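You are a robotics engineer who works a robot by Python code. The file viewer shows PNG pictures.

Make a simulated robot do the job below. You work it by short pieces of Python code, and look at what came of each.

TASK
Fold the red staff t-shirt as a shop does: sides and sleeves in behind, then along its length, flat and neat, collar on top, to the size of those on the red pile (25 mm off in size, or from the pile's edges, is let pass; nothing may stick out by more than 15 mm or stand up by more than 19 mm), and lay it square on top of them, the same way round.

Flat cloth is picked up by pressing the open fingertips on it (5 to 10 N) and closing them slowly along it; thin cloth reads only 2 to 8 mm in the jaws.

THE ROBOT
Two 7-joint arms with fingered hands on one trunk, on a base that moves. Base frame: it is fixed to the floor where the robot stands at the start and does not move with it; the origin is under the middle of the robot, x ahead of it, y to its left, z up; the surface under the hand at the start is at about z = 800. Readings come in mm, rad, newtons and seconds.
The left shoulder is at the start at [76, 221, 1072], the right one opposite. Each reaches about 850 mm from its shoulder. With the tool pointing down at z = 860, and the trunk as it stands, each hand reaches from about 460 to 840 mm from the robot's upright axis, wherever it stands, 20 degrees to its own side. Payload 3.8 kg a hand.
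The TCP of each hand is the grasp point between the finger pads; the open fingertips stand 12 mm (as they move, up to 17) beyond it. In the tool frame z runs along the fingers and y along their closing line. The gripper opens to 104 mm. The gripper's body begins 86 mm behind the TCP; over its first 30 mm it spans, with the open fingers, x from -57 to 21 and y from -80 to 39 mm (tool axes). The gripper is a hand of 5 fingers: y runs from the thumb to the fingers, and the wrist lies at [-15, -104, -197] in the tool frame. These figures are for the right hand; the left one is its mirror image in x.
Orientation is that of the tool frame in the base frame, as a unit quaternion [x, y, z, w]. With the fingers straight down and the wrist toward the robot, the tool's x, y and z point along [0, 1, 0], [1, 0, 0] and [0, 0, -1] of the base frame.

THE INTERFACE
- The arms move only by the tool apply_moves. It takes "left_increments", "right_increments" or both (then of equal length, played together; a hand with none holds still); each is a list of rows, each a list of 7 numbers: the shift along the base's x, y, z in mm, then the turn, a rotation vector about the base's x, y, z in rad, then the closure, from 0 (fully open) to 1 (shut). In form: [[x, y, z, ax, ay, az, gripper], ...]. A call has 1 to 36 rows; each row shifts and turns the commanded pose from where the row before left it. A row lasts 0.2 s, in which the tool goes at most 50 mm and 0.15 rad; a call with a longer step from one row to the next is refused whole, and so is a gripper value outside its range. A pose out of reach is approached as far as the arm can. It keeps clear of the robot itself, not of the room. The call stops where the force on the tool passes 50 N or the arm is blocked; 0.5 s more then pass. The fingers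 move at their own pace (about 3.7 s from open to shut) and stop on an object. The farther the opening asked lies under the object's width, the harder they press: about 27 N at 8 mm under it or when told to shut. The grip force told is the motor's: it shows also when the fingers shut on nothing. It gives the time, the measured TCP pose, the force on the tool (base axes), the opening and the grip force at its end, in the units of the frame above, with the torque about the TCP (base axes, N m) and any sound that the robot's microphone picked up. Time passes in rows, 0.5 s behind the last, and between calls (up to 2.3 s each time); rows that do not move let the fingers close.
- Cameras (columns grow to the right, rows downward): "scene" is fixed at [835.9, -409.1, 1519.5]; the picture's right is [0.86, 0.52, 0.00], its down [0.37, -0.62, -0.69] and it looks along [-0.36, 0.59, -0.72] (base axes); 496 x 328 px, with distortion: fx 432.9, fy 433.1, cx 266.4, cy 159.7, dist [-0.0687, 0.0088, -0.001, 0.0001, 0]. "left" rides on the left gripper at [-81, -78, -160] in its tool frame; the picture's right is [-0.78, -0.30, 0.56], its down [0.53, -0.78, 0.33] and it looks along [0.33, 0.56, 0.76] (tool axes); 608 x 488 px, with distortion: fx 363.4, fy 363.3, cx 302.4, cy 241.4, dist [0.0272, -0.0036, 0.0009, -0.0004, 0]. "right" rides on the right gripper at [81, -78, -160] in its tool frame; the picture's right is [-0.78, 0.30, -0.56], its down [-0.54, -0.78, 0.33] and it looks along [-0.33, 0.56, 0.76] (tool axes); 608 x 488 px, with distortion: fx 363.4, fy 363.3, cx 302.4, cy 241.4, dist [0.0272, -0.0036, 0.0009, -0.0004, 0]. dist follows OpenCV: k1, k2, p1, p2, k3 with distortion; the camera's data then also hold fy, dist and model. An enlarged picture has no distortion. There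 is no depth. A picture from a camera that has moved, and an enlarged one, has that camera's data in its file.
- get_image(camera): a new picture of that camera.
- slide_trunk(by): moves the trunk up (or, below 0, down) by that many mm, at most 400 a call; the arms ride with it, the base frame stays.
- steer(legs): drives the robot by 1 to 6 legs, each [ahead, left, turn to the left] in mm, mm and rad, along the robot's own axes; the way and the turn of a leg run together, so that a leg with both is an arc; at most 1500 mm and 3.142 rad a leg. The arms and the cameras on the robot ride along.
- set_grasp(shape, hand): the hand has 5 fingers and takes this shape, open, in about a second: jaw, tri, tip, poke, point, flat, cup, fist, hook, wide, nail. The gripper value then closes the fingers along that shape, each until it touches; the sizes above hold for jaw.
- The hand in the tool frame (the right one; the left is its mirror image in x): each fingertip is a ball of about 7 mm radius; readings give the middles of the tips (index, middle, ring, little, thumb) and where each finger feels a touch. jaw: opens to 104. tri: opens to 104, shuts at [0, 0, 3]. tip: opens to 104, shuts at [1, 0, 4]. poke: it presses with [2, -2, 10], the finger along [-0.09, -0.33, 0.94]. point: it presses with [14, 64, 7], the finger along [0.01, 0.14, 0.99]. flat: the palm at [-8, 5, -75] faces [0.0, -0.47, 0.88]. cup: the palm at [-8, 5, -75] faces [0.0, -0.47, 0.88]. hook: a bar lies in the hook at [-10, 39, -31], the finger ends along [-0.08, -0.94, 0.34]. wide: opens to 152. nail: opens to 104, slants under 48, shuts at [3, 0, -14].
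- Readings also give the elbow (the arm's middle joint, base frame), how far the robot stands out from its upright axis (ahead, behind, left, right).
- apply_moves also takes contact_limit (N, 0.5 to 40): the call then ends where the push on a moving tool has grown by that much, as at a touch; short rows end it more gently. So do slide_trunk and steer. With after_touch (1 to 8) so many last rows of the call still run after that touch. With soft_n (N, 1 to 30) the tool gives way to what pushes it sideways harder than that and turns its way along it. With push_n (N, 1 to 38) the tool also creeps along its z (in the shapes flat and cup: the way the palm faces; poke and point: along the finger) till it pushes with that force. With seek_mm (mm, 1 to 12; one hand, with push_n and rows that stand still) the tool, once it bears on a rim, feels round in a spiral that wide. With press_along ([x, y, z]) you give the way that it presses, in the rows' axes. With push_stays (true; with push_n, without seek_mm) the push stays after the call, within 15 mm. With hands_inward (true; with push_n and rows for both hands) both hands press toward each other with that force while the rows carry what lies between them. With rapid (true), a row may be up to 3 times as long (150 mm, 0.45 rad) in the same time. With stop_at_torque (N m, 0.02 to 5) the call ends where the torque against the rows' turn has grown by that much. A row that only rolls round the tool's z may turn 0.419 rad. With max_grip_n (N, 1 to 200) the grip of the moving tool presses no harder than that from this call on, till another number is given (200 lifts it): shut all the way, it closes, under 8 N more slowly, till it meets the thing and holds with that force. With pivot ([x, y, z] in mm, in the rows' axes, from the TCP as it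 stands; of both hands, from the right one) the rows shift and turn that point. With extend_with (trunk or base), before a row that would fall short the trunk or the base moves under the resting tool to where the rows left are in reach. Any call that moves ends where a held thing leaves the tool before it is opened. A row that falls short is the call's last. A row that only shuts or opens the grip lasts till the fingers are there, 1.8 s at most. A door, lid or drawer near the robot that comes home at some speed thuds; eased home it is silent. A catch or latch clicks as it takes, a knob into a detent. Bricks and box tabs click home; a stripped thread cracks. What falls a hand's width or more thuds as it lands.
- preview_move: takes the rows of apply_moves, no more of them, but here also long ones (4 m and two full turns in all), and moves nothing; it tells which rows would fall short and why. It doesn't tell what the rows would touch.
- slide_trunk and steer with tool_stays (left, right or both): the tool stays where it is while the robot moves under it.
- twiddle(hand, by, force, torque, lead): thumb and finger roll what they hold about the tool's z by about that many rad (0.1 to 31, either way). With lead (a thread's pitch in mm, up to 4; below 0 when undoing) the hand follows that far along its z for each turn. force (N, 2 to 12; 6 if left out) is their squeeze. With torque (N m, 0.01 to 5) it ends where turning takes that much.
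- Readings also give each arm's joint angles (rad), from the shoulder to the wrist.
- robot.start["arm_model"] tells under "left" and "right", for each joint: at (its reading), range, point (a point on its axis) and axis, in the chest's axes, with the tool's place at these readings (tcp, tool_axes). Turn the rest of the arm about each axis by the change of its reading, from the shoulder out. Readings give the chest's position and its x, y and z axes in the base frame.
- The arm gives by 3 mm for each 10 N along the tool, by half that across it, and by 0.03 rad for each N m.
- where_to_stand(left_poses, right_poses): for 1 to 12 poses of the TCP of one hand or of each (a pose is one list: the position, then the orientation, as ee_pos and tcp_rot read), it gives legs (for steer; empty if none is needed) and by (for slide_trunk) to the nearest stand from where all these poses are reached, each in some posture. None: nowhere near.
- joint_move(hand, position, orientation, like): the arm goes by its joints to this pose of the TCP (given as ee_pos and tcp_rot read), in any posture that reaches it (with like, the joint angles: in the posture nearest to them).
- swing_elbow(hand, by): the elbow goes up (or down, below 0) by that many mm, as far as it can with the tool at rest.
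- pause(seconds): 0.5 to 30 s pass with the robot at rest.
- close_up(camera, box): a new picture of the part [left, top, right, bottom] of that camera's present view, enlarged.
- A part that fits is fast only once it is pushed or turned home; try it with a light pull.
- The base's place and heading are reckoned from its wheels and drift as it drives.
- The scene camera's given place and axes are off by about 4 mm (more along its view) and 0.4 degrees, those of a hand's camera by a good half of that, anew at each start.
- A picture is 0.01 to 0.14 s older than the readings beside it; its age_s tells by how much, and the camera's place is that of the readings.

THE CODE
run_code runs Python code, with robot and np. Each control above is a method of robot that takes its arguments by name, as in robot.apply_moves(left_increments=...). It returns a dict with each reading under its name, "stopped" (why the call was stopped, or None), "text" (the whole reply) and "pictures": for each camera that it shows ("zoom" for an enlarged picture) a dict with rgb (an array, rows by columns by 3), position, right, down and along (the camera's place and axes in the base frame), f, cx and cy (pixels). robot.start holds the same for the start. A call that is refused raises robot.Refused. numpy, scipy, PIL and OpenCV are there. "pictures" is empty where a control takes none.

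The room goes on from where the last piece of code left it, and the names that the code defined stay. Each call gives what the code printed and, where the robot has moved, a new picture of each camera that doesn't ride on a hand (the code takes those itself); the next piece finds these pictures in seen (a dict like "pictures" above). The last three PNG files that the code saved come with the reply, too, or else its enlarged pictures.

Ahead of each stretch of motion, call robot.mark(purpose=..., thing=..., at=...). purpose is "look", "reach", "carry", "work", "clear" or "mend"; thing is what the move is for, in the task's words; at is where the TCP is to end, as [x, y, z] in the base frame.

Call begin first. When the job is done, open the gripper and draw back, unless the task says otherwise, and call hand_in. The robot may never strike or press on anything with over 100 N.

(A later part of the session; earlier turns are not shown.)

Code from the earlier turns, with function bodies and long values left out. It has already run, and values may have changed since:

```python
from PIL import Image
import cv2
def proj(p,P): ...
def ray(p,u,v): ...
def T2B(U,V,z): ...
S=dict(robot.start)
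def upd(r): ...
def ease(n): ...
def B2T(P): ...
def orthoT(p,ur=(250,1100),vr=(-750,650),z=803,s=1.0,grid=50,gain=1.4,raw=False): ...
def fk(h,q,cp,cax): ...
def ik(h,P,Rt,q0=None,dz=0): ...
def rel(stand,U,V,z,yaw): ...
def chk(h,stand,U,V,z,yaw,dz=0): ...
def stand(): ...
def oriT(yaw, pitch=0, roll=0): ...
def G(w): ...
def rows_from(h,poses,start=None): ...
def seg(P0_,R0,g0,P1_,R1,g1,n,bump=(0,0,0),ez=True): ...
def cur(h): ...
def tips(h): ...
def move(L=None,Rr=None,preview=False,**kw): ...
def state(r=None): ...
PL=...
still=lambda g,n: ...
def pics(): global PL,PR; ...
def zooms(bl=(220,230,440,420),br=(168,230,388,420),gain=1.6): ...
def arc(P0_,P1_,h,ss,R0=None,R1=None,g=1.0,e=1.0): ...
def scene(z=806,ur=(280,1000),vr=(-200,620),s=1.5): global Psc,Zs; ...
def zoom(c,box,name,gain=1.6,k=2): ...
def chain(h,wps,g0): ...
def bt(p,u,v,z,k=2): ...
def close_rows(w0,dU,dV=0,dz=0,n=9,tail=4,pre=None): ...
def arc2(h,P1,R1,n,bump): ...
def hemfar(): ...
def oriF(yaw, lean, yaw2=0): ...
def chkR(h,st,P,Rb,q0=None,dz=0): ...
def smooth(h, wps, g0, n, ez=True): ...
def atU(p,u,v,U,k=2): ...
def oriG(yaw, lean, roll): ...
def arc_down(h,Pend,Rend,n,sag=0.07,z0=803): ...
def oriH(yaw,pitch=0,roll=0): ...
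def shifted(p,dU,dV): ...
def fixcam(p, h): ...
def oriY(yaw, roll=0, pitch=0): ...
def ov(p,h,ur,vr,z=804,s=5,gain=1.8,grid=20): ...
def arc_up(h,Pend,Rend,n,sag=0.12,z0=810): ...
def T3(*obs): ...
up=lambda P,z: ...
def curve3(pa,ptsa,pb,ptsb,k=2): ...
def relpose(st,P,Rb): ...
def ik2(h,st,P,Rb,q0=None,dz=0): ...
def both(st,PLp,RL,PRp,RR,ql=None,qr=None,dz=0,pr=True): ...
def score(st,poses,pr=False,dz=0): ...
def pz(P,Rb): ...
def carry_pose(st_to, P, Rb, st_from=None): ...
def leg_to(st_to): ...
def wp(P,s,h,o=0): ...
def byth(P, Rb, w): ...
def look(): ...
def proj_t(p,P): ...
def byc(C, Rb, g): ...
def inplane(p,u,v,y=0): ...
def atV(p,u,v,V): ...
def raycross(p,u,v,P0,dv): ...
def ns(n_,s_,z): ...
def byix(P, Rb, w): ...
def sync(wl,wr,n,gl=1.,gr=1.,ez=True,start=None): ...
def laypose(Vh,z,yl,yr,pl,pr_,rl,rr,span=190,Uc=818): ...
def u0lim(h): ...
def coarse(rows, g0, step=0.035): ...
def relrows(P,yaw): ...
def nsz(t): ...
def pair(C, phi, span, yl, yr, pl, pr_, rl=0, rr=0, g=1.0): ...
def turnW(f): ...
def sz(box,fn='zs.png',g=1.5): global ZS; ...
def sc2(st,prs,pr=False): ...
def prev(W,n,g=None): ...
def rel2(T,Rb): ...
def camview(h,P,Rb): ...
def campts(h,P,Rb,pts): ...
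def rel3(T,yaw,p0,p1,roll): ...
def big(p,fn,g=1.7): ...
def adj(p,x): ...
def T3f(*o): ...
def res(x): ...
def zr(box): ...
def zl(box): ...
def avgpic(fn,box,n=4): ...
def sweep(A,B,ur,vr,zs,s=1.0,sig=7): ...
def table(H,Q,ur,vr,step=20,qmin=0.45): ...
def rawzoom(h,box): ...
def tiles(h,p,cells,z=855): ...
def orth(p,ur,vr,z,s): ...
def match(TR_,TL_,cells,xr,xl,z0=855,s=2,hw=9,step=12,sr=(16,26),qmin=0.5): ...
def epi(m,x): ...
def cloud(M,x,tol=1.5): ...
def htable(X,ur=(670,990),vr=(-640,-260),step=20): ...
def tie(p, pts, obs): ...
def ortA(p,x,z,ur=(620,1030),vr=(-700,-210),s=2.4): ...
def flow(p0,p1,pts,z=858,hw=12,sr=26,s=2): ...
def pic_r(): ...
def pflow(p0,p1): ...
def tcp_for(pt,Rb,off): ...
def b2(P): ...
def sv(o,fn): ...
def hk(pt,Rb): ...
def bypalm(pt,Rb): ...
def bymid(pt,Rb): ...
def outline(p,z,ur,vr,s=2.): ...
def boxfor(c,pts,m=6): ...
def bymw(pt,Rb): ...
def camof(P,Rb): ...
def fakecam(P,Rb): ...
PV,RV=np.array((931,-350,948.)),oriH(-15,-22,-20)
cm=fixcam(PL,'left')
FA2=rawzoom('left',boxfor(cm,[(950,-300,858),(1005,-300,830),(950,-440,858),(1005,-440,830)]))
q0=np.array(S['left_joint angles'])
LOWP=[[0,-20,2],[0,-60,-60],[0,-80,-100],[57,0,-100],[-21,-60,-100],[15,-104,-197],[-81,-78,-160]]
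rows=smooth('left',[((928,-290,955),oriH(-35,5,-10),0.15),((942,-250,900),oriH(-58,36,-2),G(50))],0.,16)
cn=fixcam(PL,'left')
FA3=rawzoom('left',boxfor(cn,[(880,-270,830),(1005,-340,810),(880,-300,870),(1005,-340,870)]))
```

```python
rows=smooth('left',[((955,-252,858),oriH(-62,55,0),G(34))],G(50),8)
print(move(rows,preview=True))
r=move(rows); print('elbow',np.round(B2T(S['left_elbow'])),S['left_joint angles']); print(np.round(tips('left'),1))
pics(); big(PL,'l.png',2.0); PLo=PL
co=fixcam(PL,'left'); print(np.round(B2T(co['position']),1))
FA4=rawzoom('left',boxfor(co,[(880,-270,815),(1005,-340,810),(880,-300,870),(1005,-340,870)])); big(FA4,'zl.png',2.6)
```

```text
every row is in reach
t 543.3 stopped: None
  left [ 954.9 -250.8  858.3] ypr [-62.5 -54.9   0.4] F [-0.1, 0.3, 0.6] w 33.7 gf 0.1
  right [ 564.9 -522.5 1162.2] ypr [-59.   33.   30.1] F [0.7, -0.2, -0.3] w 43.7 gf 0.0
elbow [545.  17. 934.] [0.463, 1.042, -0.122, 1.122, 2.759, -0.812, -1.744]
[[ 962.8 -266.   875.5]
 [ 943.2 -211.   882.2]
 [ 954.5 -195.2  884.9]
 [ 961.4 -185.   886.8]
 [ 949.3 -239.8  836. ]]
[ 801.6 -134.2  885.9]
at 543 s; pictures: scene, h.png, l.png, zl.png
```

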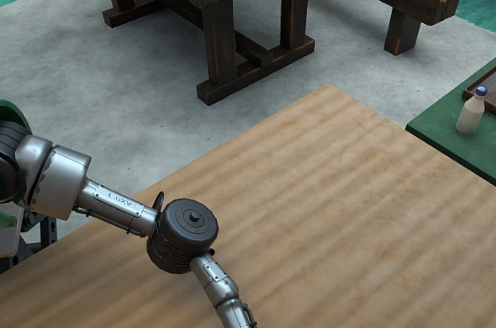

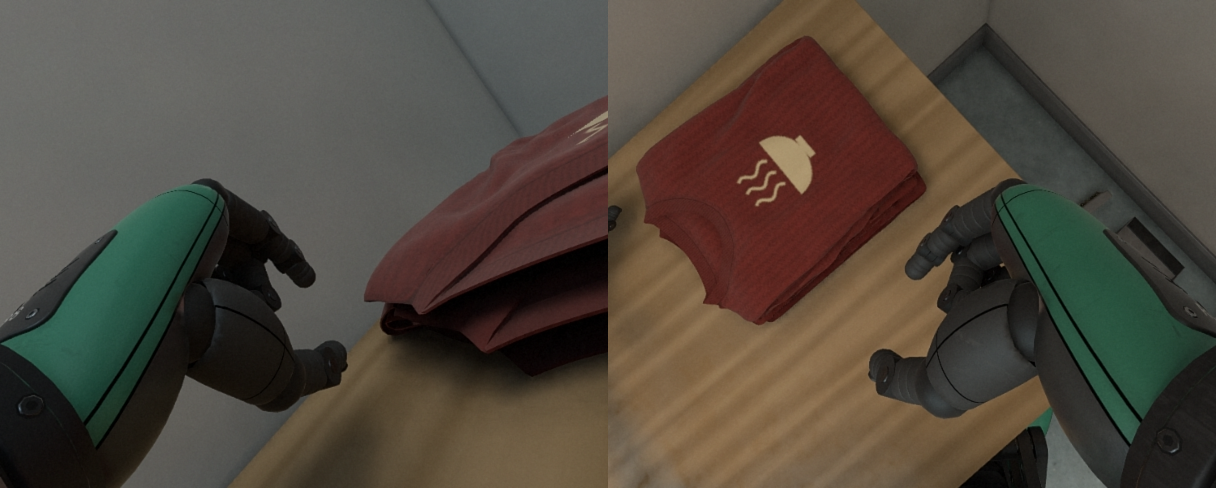

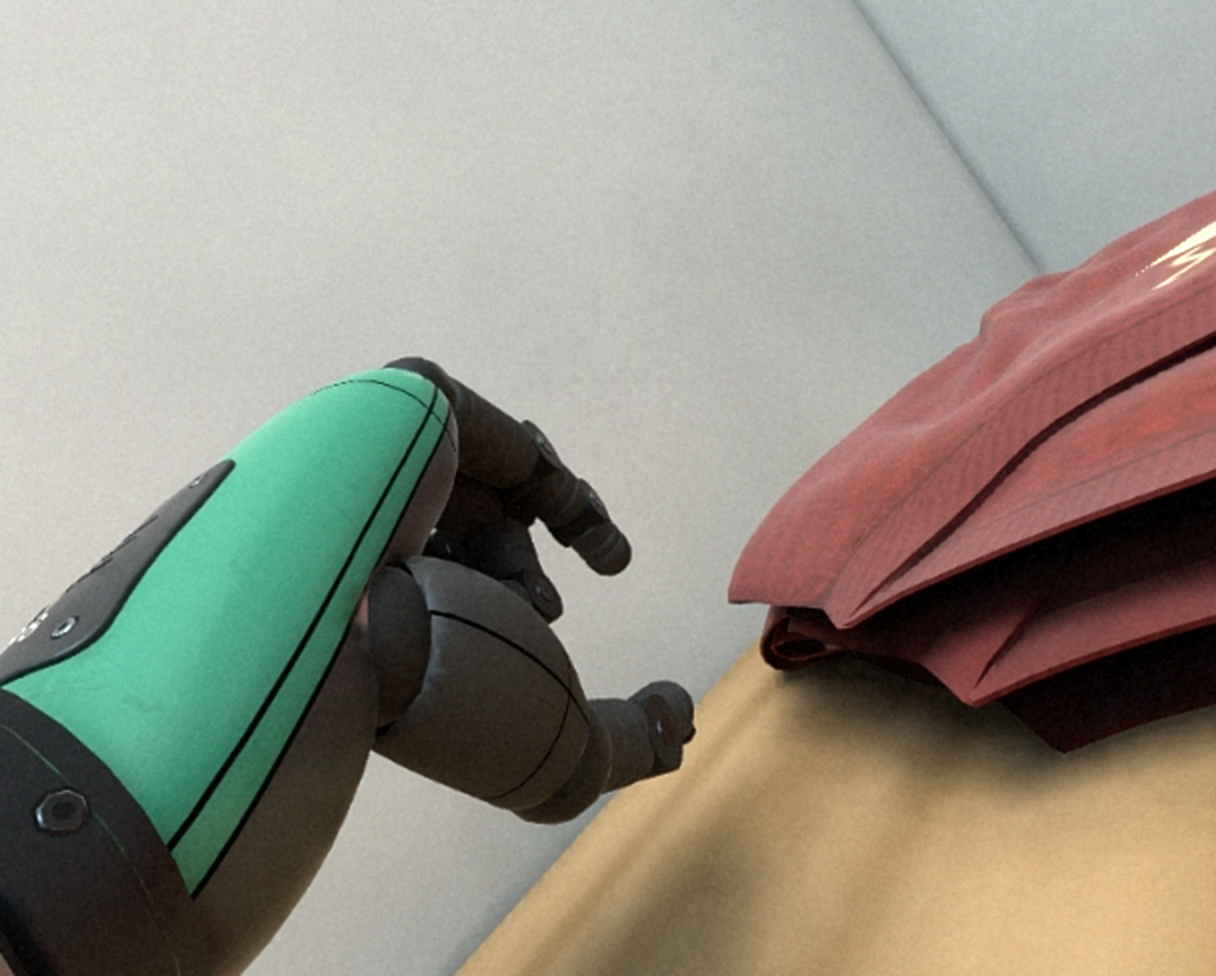

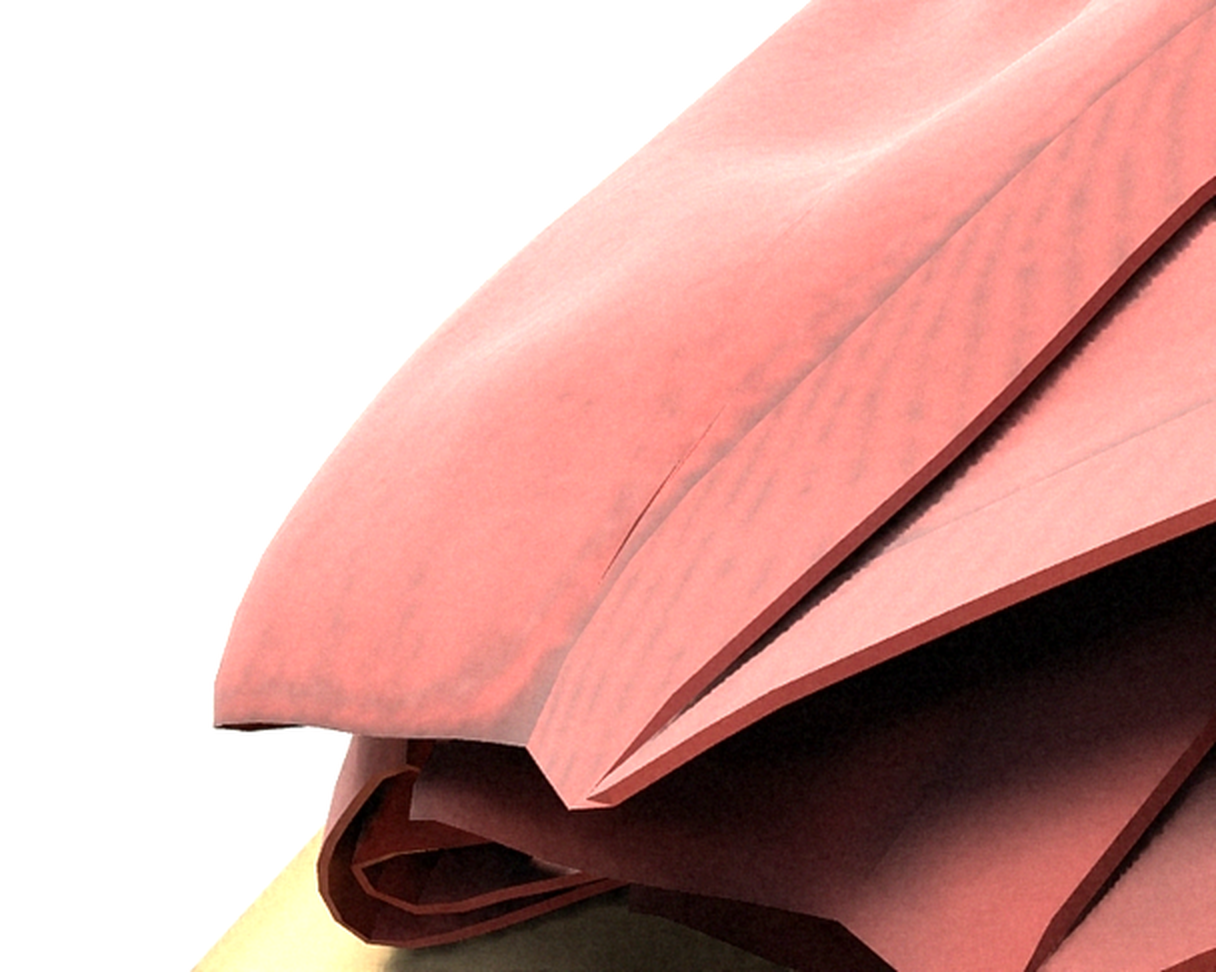

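```python
FA5=rawzoom('left',[355,275,457,357])
def level(p,target,f=3000,W=1216,H=800,gain=2.5,gamma=0.75):
    o=np.array(p['position']); a=T2B(*target)-o; a/=np.linalg.norm(a); rt=np.cross(a,[0,0,1]); rt/=np.linalg.norm(rt); dn=np.cross(a,rt)
    x,y=np.meshgrid((np.arange(W)-W/2)/f,(np.arange(H)-H/2)/f)
    X=o+200*(a+x[...,None]*rt+y[...,None]*dn); u,v=proj(p,X)
    im=cv2.remap(p['rgb'],u.astype(np.float32),v.astype(np.float32),cv2.INTER_CUBIC)
    im=(255*np.clip(im/255.*gain,0,1)**gamma).astype(np.uint8)
    c=dict(rgb=im,position=o,right=rt,down=dn,along=a,f=f,cx=W/2,cy=H/2)
    return c
LV=level(FA5,(975,-325,828),f=5200,gain=1.8,gamma=0.6); Image.fromarray(LV['rgb']).save('zl.png')
print({k:(v if k!='rgb' else None) for k,v in FA5.items()})
```

```text
{'position': array([ 724.8, -367.8,  885.9]), 'right': array([-0.69864706, -0.43804298, -0.56573375]), 'down': array([ 0.50576792,  0.25691722, -0.82362254]), 'along': array([ 0.50618938, -0.86148614,  0.04203881]), 'f': 2162.7, 'cx': -310.1, 'cy': -199.0, 'age_s': 0.054, 'rgb': None}
at 543 s; pictures: zl.png
```

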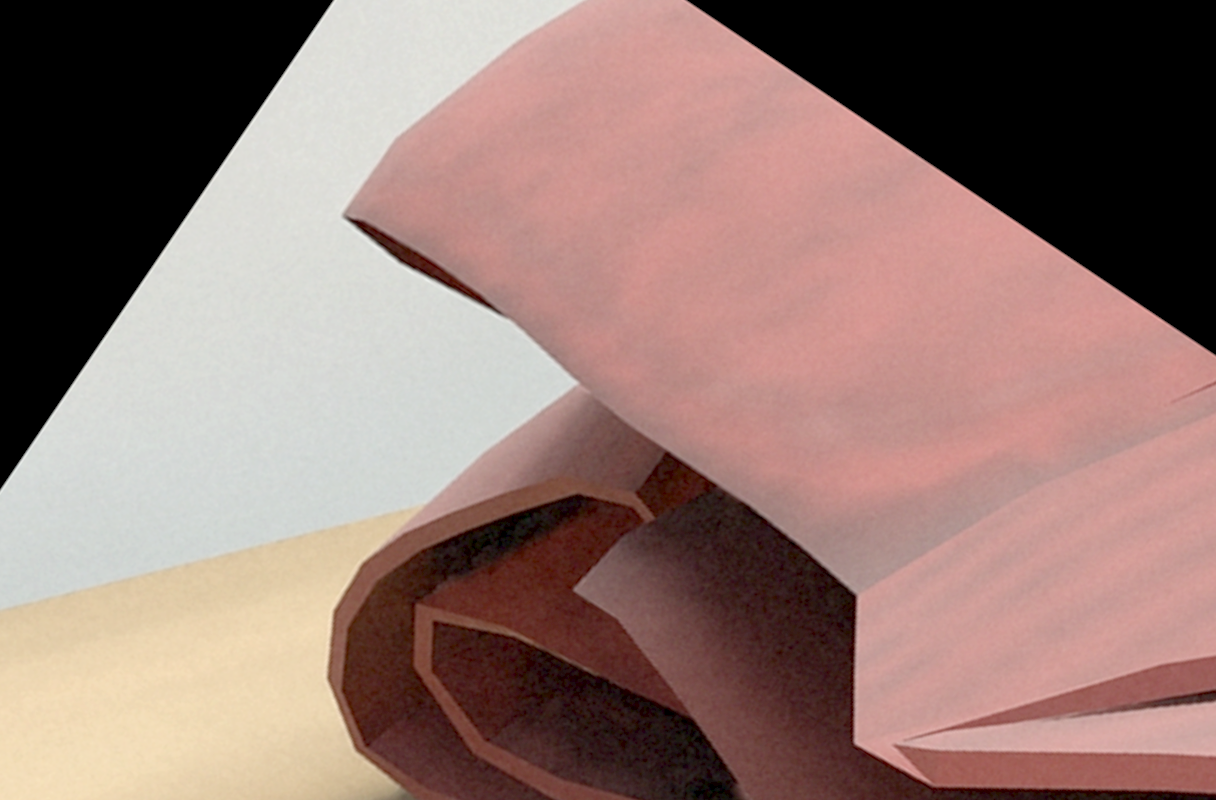

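```python
FA5=rawzoom('left',[350,280,470,376])
LV=level(FA5,(975,-325,815),f=4200,H=900,gain=1.8,gamma=0.55); Image.fromarray(LV['rgb']).save('zl.png')
LV3=level(FA3,(975,-325,825),f=3600,H=800,gain=1.6,gamma=0.6); Image.fromarray(LV3['rgb']).save('z1.png')
Image.fromarray((255*np.clip(np.array(Image.fromarray(FA2['rgb']).resize((1216,2*FA2['rgb'].shape[0]),Image.LANCZOS))/255.*1.6,0,1)**0.8).astype(np.uint8)).save('z2.png')
```

```text
at 543 s; pictures: zl.png, z1.png, z2.png
```

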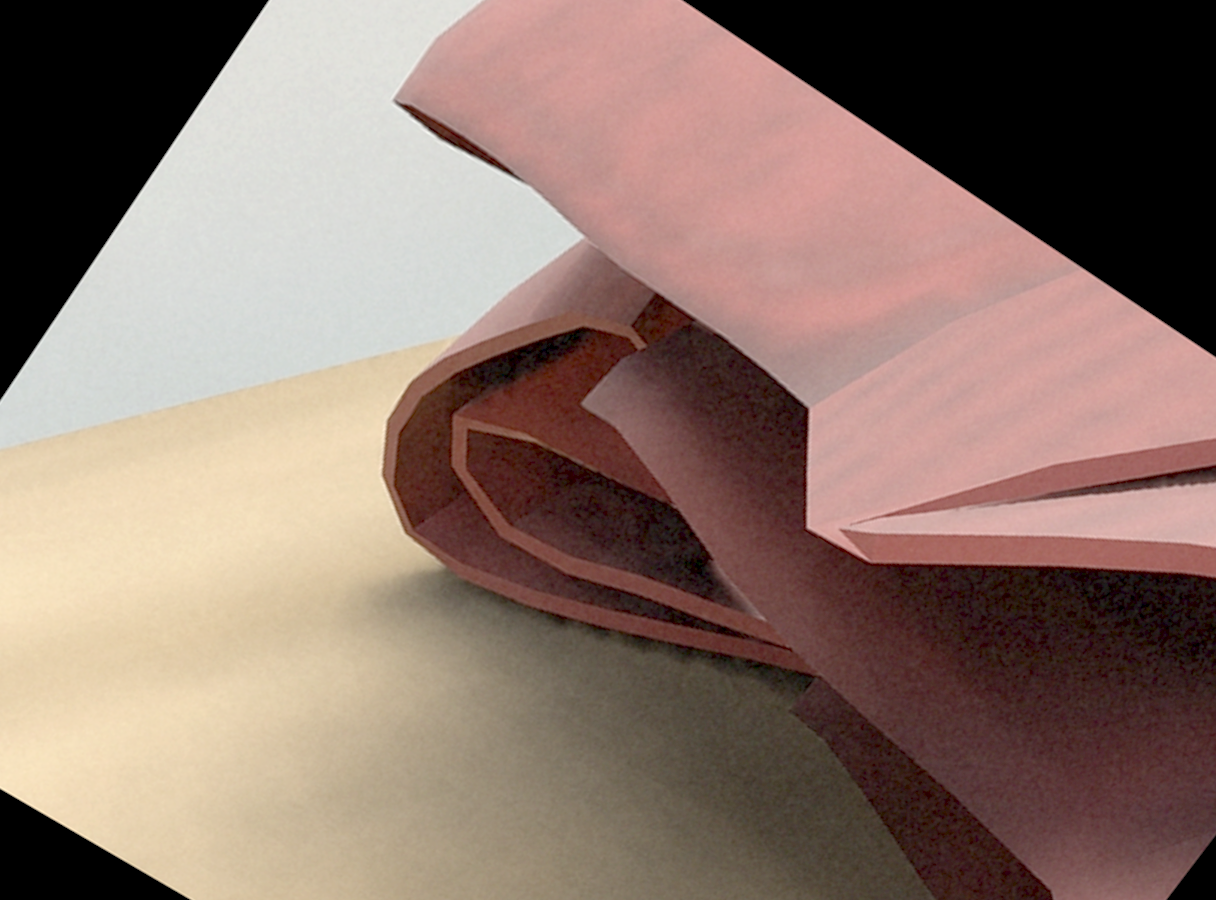

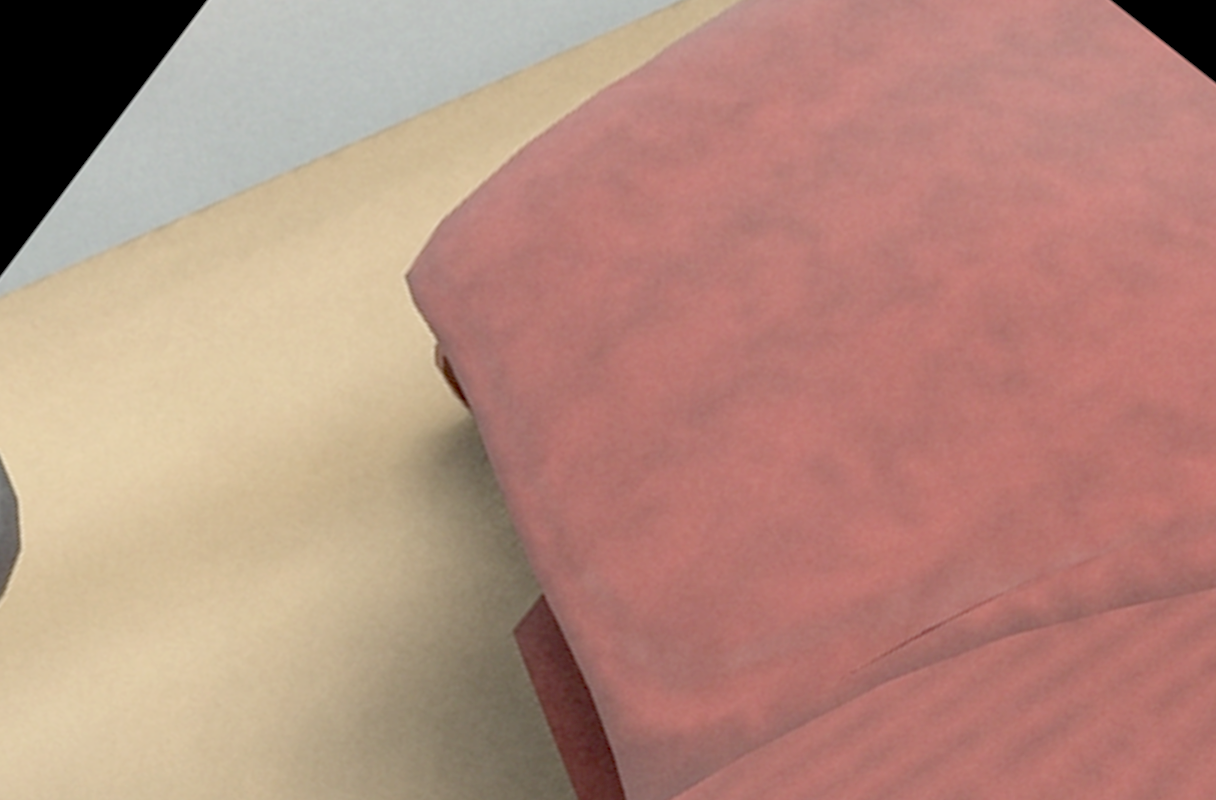

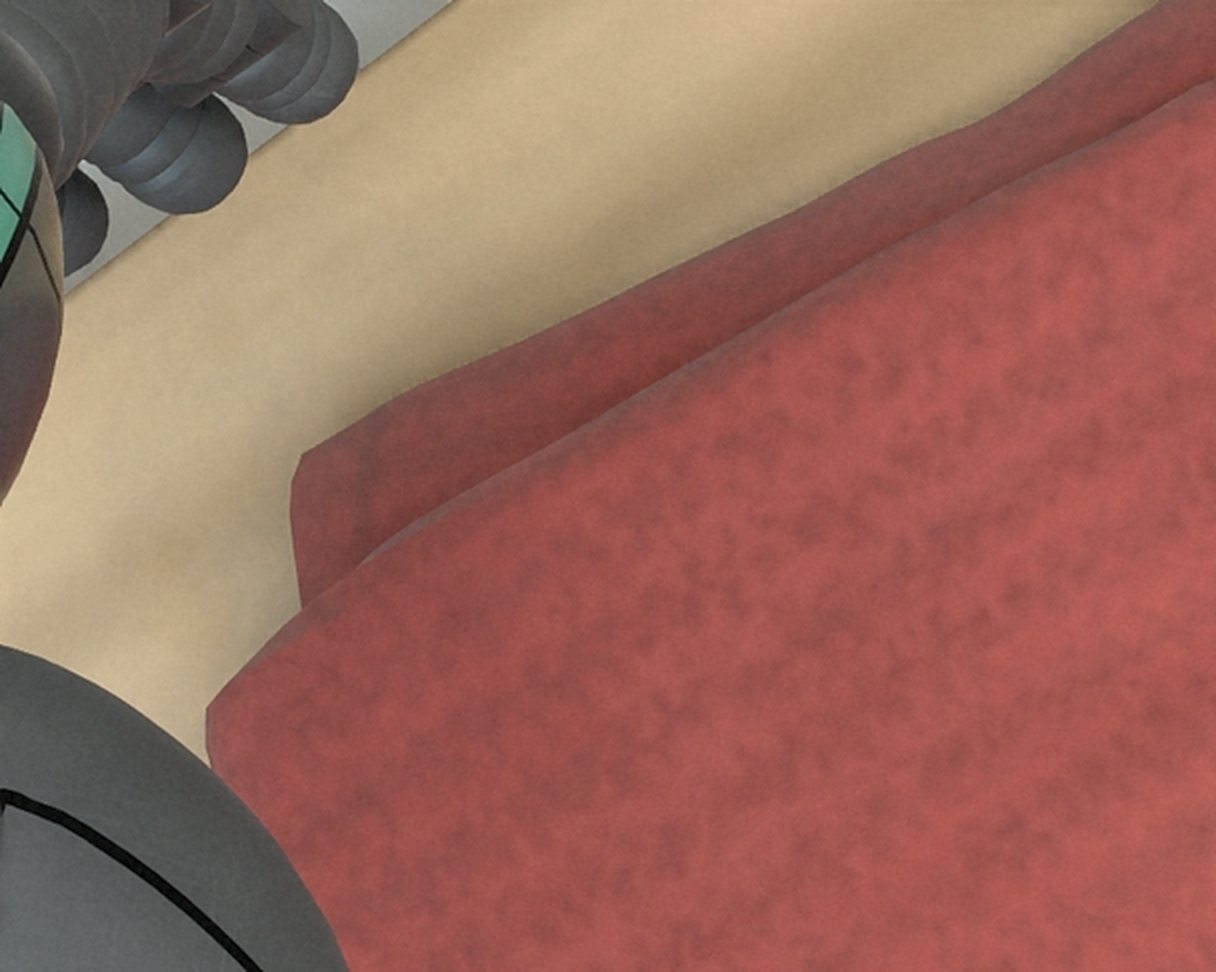

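```python
print('loop tip', T3((LV,385,470),(FA2,300/2,455/2)), T3((LV,385,470),(LV3,436,355)))
print('loop top', T3((LV,570,313),(FA2,302/2,608/2)))
print('shoulder corner',T3((LV,395,100),(FA2,207/2,707/2)),T3((LV,395,100),(LV3,406,275)))
print('pile corner top',T3((LV,583,405),(LV3,513,632)))
for z in (799,802,806):
    print(z,[bt(LV,u,v,z,1).tolist() for u,v in [(410,535),(500,595),(620,635),(810,675)]])
def atV(p,u,v,V):
    o,dd=ray(p,u,v); o=B2T(o); dd=B2T(dd); t=(V-o[1])/dd[1]; return np.round(o+t*dd,1).tolist()
for V in (-320,-330,-340):
    print(V,'outer',[atV(LV,u,v,V) for u,v in [(645,348),(580,315),(450,358),(385,470),(410,535),(500,595),(620,635),(810,675)]])
    print(V,'inner',[atV(LV,u,v,V) for u,v in [(670,500),(530,437),(455,420),(500,530),(780,640)]])
print('lower pile corner',[bt(LV,793,712,z,1).tolist() for z in (802,806,810)])
```

```text
loop tip (array([1010.6, -337.3,  805. ]), array([2.1, 2.1])) (array([1015.4, -342.8,  802.7]), array([1.5, 1.5]))
loop top (array([ 985.4, -327. ,  823. ]), array([4., 4.]))
shoulder corner (array([ 980.6, -309.2,  839.6]), array([2., 2.])) (array([ 982.5, -311.9,  838.7]), array([1.4, 1.4]))
pile corner top (array([ 952.4, -296. ,  827.9]), array([1.5, 1.5]))
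799 [[1009.1, -341.1, 799.0], [994.2, -335.0, 799.0], [982.0, -333.9, 799.0], [967.1, -335.9, 799.0]]
802 [[1001.9, -334.0, 802.0], [987.5, -328.0, 802.0], [975.7, -327.0, 802.0], [961.4, -329.0, 802.0]]
806 [[992.4, -324.5, 806.0], [978.7, -318.8, 806.0], [967.4, -317.8, 806.0], [953.8, -319.7, 806.0]]
-320 outer [[967.4, -320.0, 823.9], [972.8, -320.0, 825.1], [984.1, -320.0, 820.4], [990.1, -320.0, 811.9], [987.9, -320.0, 807.9], [979.8, -320.0, 805.5], [969.4, -320.0, 805.0], [954.0, -320.0, 805.9]]
-320 inner [[965.3, -320.0, 814.6], [977.1, -320.0, 816.5], [983.7, -320.0, 816.4], [979.8, -320.0, 809.8], [956.4, -320.0, 807.6]]
-330 outer [[976.3, -330.0, 820.5], [982.0, -330.0, 821.8], [993.9, -330.0, 816.9], [1000.3, -330.0, 807.9], [997.9, -330.0, 803.7], [989.4, -330.0, 801.1], [978.5, -330.0, 800.7], [962.2, -330.0, 801.6]]
-330 inner [[974.1, -330.0, 810.8], [986.5, -330.0, 812.7], [993.5, -330.0, 812.7], [989.4, -330.0, 805.7], [964.7, -330.0, 803.3]]
-340 outer [[985.2, -340.0, 817.2], [991.2, -340.0, 818.5], [1003.7, -340.0, 813.4], [1010.4, -340.0, 803.9], [1008.0, -340.0, 799.5], [999.0, -340.0, 796.8], [987.5, -340.0, 796.3], [970.4, -340.0, 797.2]]
-340 inner [[982.9, -340.0, 807.0], [996.0, -340.0, 809.0], [1003.3, -340.0, 808.9], [999.0, -340.0, 801.6], [973.1, -340.0, 799.1]]
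lower pile corner [[957.6, -322.7, 802.0], [950.1, -313.7, 806.0], [942.7, -304.8, 810.0]]
at 543 s; pictures: none, as the robot has not moved
```

```python
RC=oriH(-74,52,0)
TH=tips('left')[4]; print(TH)
robot.mark(purpose='mend',thing='far shoulder of the red staff t-shirt (turn it back to free the hem flap)',at=b2(byth((974,-315,831),RC,30)[0]))
rows=smooth('left',[byth((962,-268,832),oriH(-69,53,0),34),byth((969,-292,831),RC,34)],G(34),7)
print(move(rows+[byth((974,-316,831),RC,34),byth((974,-316,836),RC,8)],preview=True))
r=move(rows,contact_limit=2.0); print('elbow',np.round(B2T(S['left_elbow'])),S['left_joint angles']); print(np.round(tips('left'),1))
pics(); big(PL,'l.png',2.0); PLp=PL
cp=fixcam(PL,'left'); print(np.round(B2T(cp['position']),1))
FA6=rawzoom('left',[270,240,450,384]); LV6=level(FA6,(972,-308,835),f=2900,H=900,gain=1.8,gamma=0.6); Image.fromarray(LV6['rgb']).save('zl.png')
```

```text
[ 949.28189027 -239.77331357  835.96663278]
every row is in reach
t 546.1 stopped: None
  left [ 973.4 -305.3  851.5] ypr [-73.8 -52.1  -0.4] F [-0.4, 0.2, 0.6] w 33.7 gf 0.1
  right [ 565.1 -522.7 1162.1] ypr [-59.   33.   30.1] F [0.7, -0.7, -0.3] w 43.7 gf 0.0
elbow [603. -74. 945.] [1.002, 0.826, -0.316, 0.623, 2.403, -1.182, -1.672]
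[[ 978.4 -322.5  867.8]
 [ 970.8 -265.   877.2]
 [ 985.2 -252.   880.2]
 [ 994.1 -243.6  882.3]
 [ 969.7 -292.3  829.8]]
[ 848.3 -160.5  888.4]
at 546 s; pictures: scene, h.png, l.png, zl.png
```

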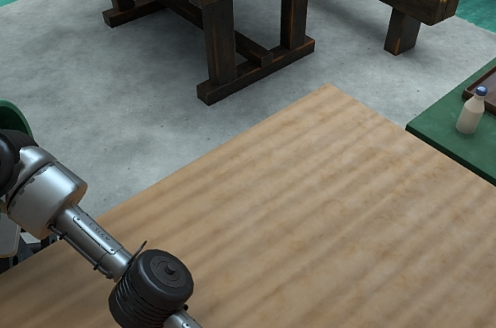

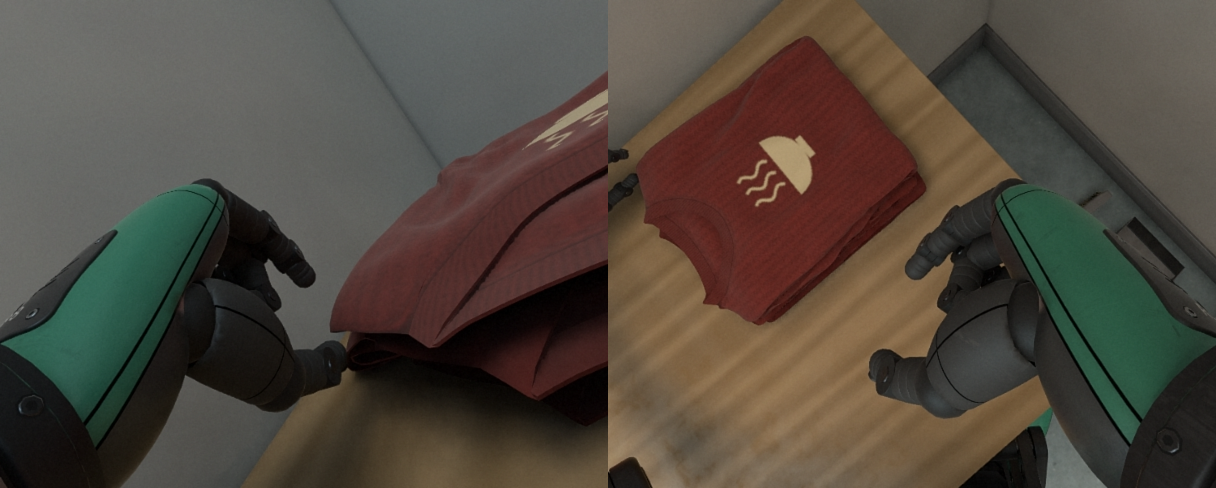

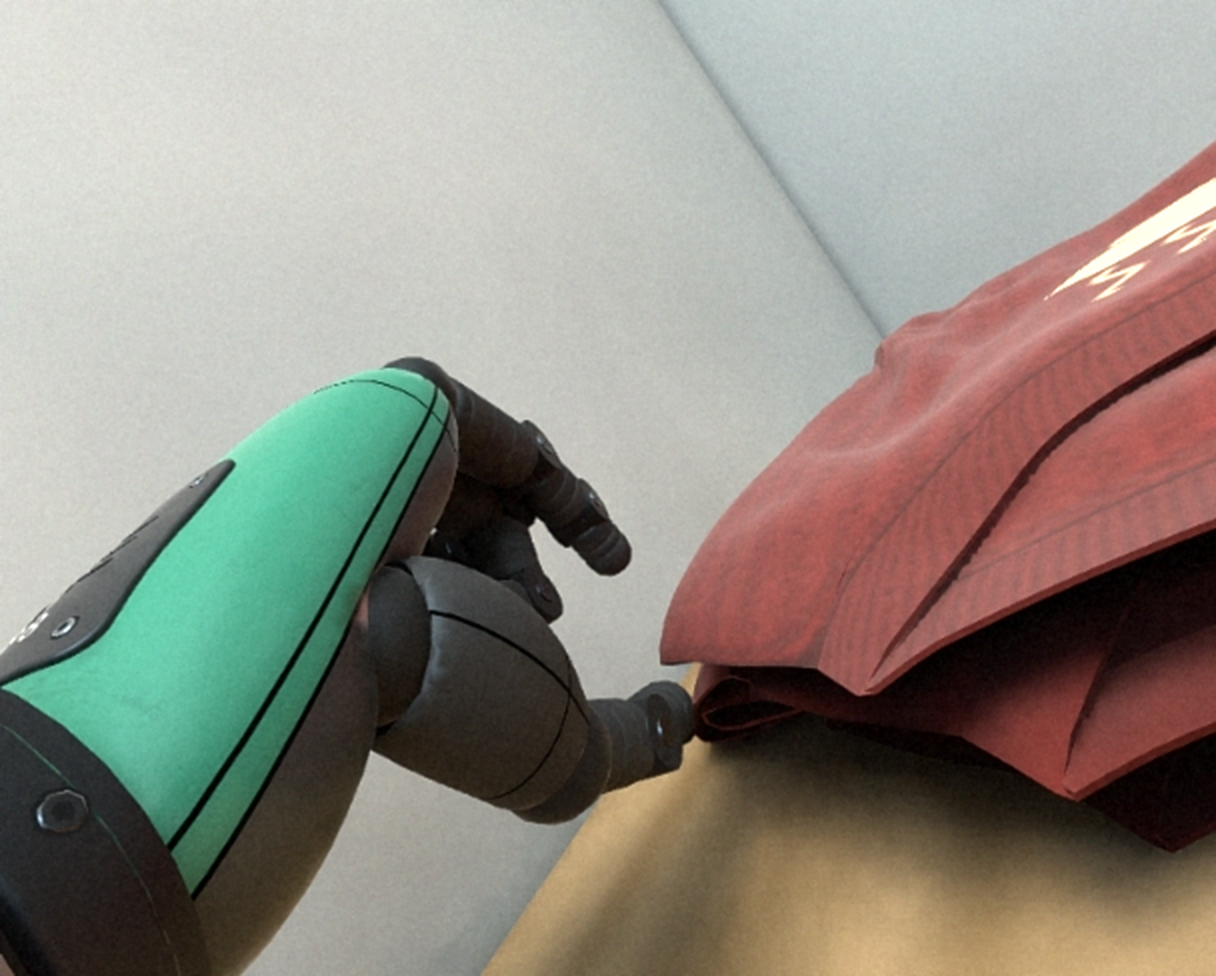

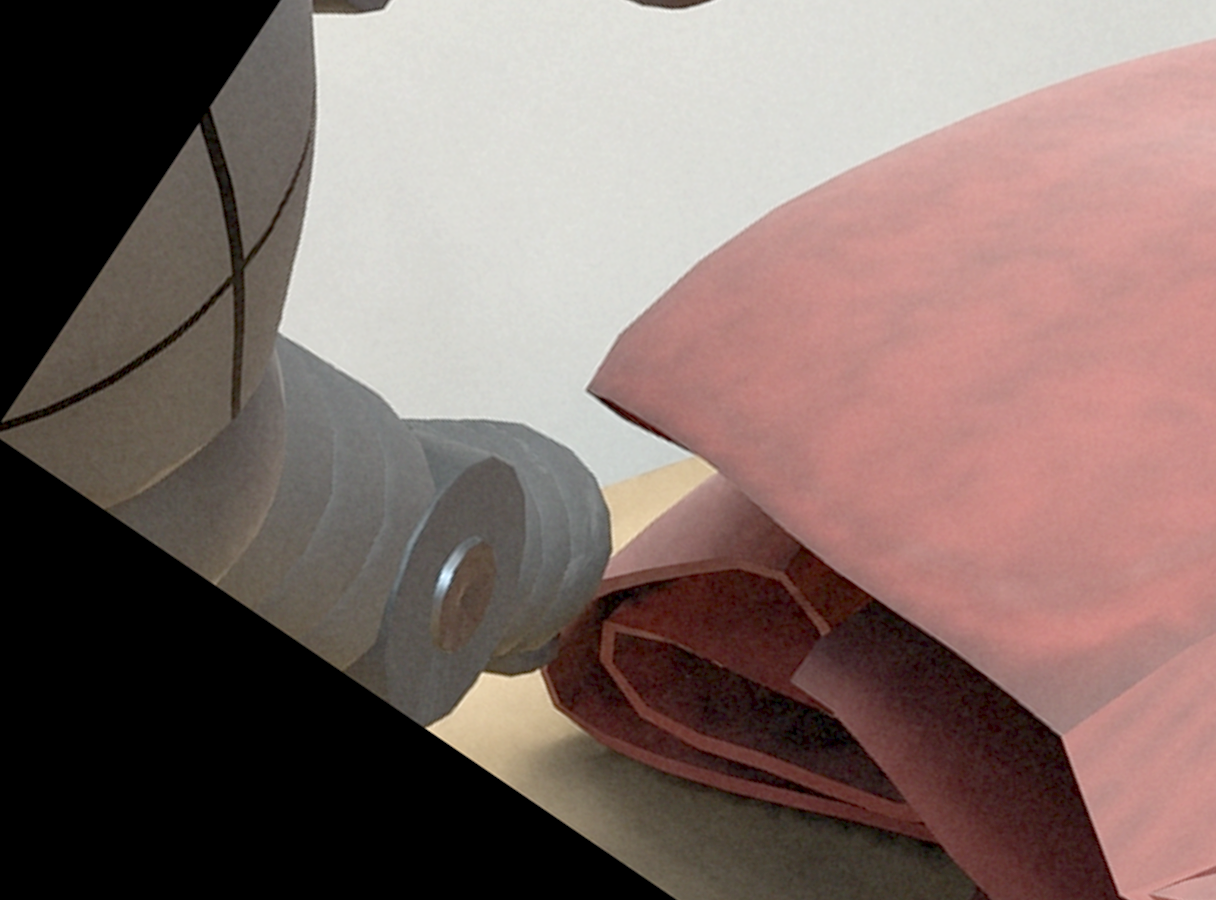

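```python
print('corner',T3((LV6,587,389),(FA2,207/2,707/2)),T3((LV6,587,389),(LV3,406,275)),T3((LV6,587,389),(LV,395,100)))
print('pile corner',T3((LV6,793,684),(LV3,513,632)),T3((LV6,793,684),(LV,583,405)))
print('collar root',T3((LV6,1062,736),(LV,808,407)))
print('flap kink',T3((LV6,785,572),(LV,633,328)))
for nm,P in [('thumb now',tips('left')[4]),('goal',(974,-316,831)),('goal2',(973,-318,832))]: print(nm,np.round(np.ravel(proj_t(LV6,P))))
Z=zr([10,150,90,230]); big(Z,'zr.png',2.0)
```

```text
corner (array([ 979.5, -309.7,  838.7]), array([3.3, 3.3])) (array([ 980.2, -311.5,  838.6]), array([2.9, 2.9])) (array([ 960.7, -292.4,  844.1]), array([0.2, 0.2]))
pile corner (array([ 949.3, -294.5,  828.7]), array([3., 3.])) (array([ 936.5, -281.1,  833.6]), array([0.3, 0.3]))
collar root (array([ 912.5, -269.3,  840. ]), array([0.2, 0.2]))
flap kink (array([ 955.2, -305.6,  830. ]), array([0.3, 0.3]))
thumb now [479. 583.]
goal [658. 476.]
goal2 [687. 459.]
at 546 s; pictures: zr.png
```

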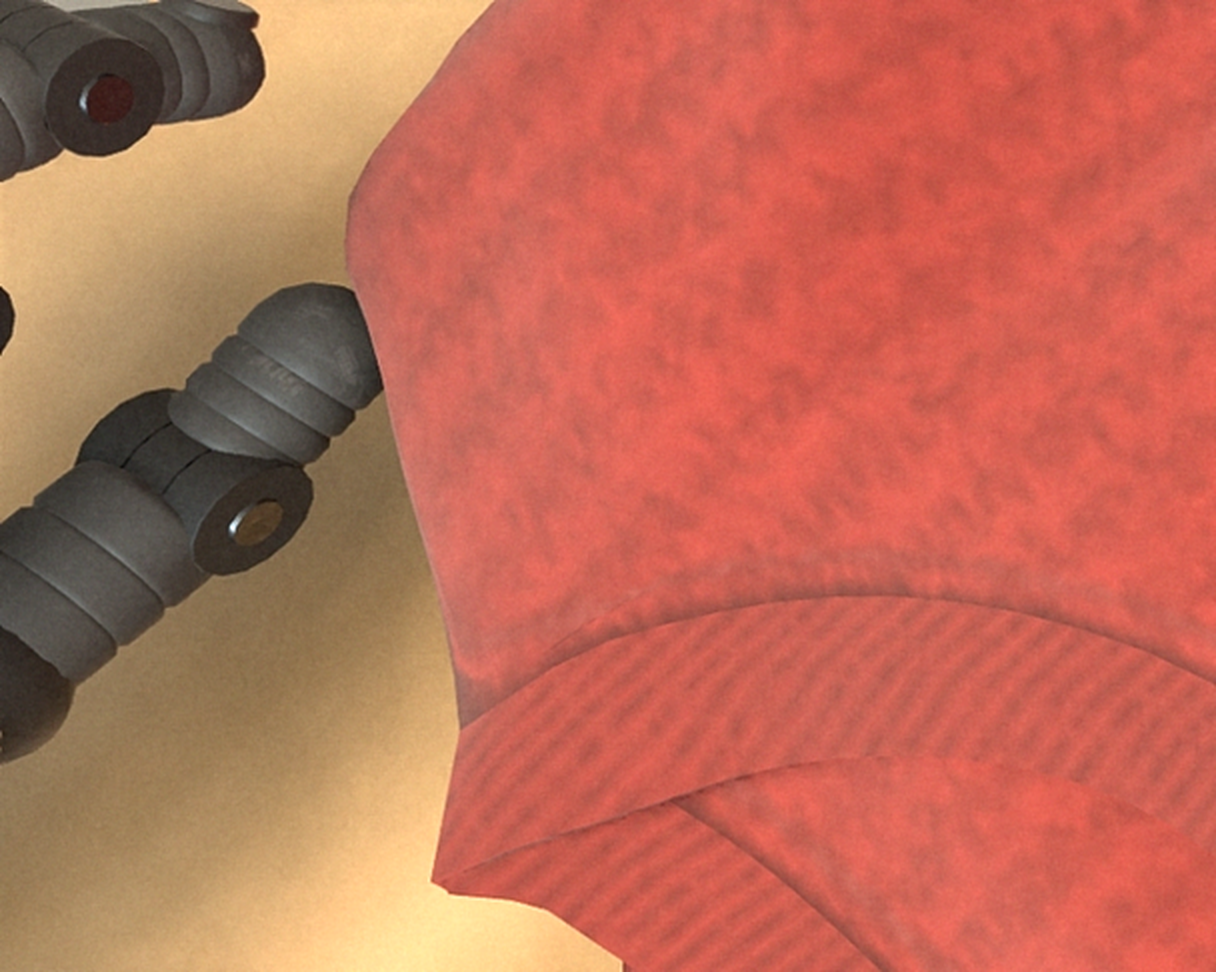

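```python
rows=[byth(p,RC,34) for p in [(971,-296,827),(972.5,-302,826),(973.5,-308,826),(974.5,-314,826)]]
r=move(rows,contact_limit=1.5); print(np.round(tips('left'),1), r.get('left_touch'))
pics()
FA6=rawzoom('left',[270,240,450,384]); LV7=level(FA6,(975,-318,835),f=2900,H=900,gain=1.8,gamma=0.6); Image.fromarray(LV7['rgb']).save('zl.png')
Z=zr([10,130,90,210]); big(Z,'zr.png',2.0)
```

```text
t 547.4 stopped: None
  left [ 978.1 -326.8  846.9] ypr [-74.  -51.8   0.1] F [-0.3, 0.3, 0.7] w 33.7 gf 0.0
  right [ 565.  -522.6 1162.1] ypr [-59.   33.   30.1] F [0.7, -0.7, -0.3] w 43.7 gf 0.0
[[ 983.  -344.1  863.2]
 [ 975.3 -286.6  872.9]
 [ 989.6 -273.7  876. ]
 [ 998.5 -265.2  878.2]
 [ 974.4 -313.7  825.3]] None
at 548 s; pictures: scene, h.png, zl.png, zr.png
```

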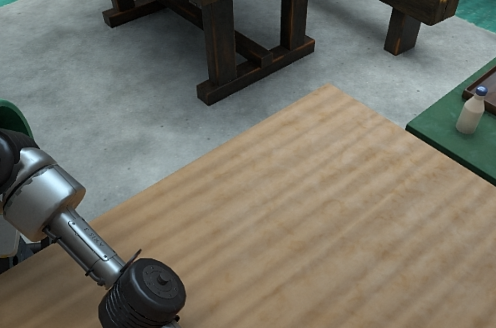

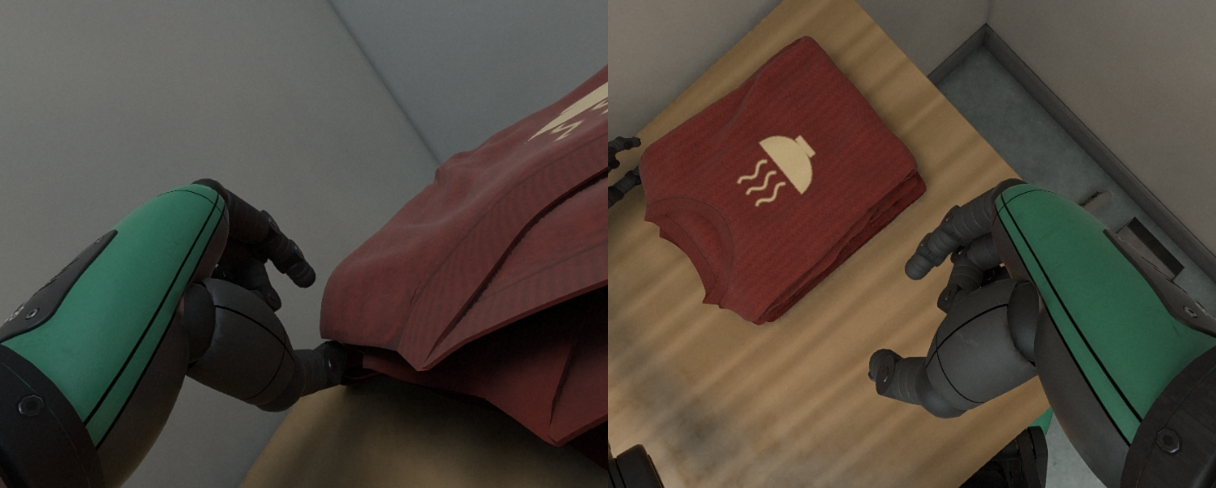

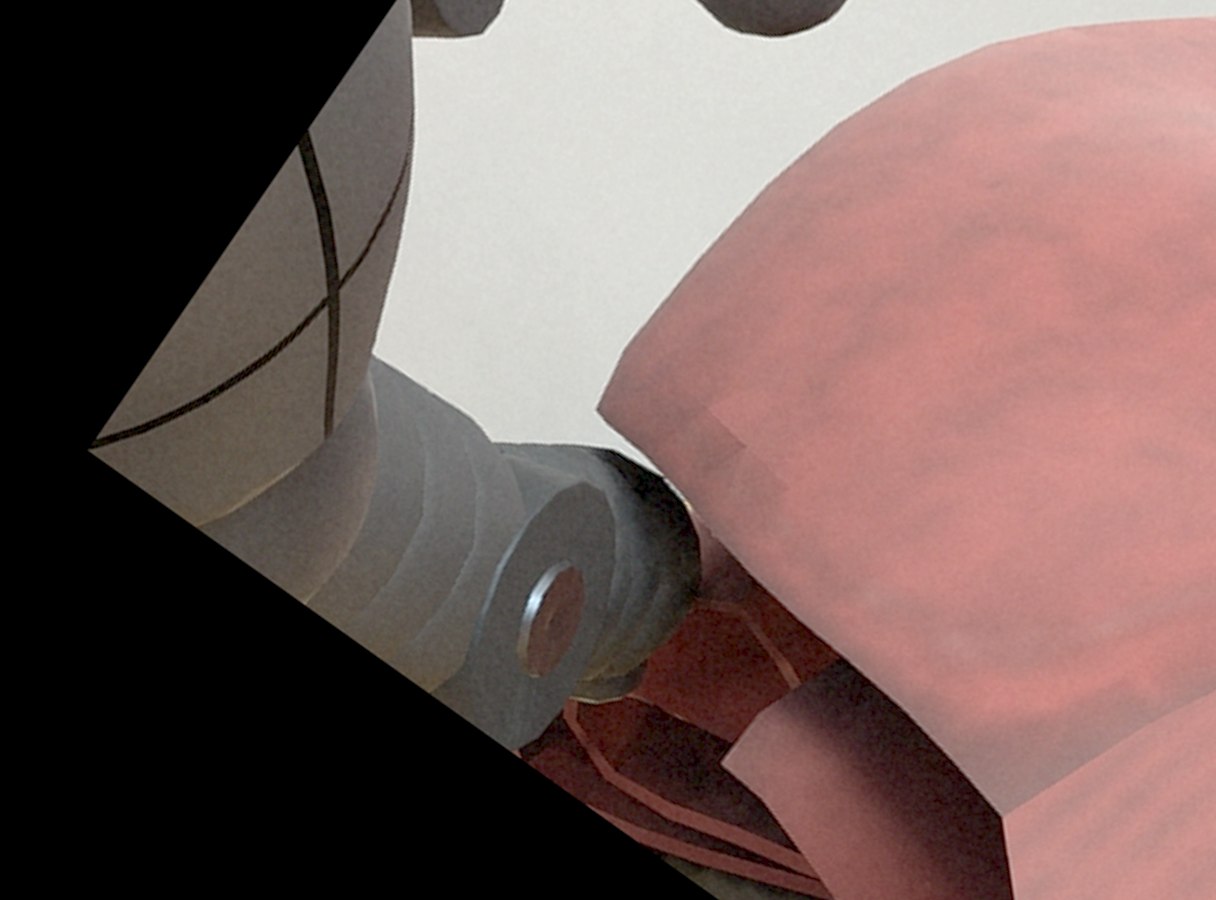

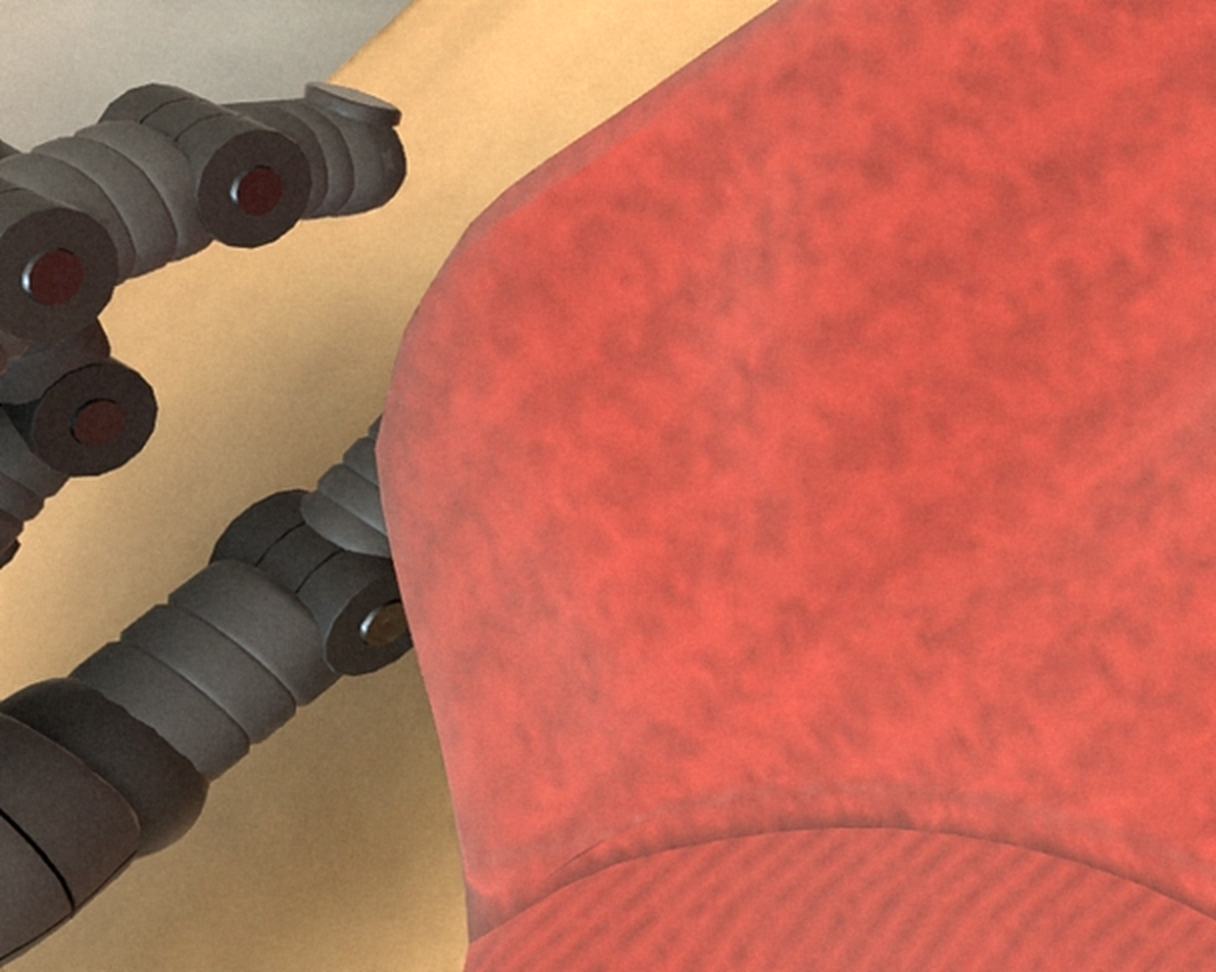

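```python
rows=[byth(p,RC,34) for p in [(975,-312.5,822.5),(975,-312,820),(975,-312,820)]]
r=move(rows,contact_limit=1.5); print(np.round(tips('left'),1), r.get('left_touch'))
FA6=rawzoom('left',[270,240,450,384]); LV7=level(FA6,(975,-318,835),f=2900,H=900,gain=1.8,gamma=0.6); Image.fromarray(LV7['rgb']).save('zl.png')
Z=zr([10,130,90,210]); big(Z,'zr.png',2.0)
```

```text
t 548.4 stopped: None
  left [ 978.4 -324.2  840.7] ypr [-74.4 -52.1   0.5] F [-0.5, 0.2, 0.6] w 33.7 gf 0.1
  right [ 564.9 -522.5 1162.2] ypr [-59.   33.   30.1] F [0.6, -0.7, -0.2] w 43.7 gf 0.0
[[ 983.3 -341.5  857. ]
 [ 975.5 -284.   866.5]
 [ 989.8 -271.1  869.7]
 [ 998.7 -262.6  871.9]
 [ 974.9 -311.2  819. ]] None
at 548 s; pictures: scene, zl.png, zr.png
```

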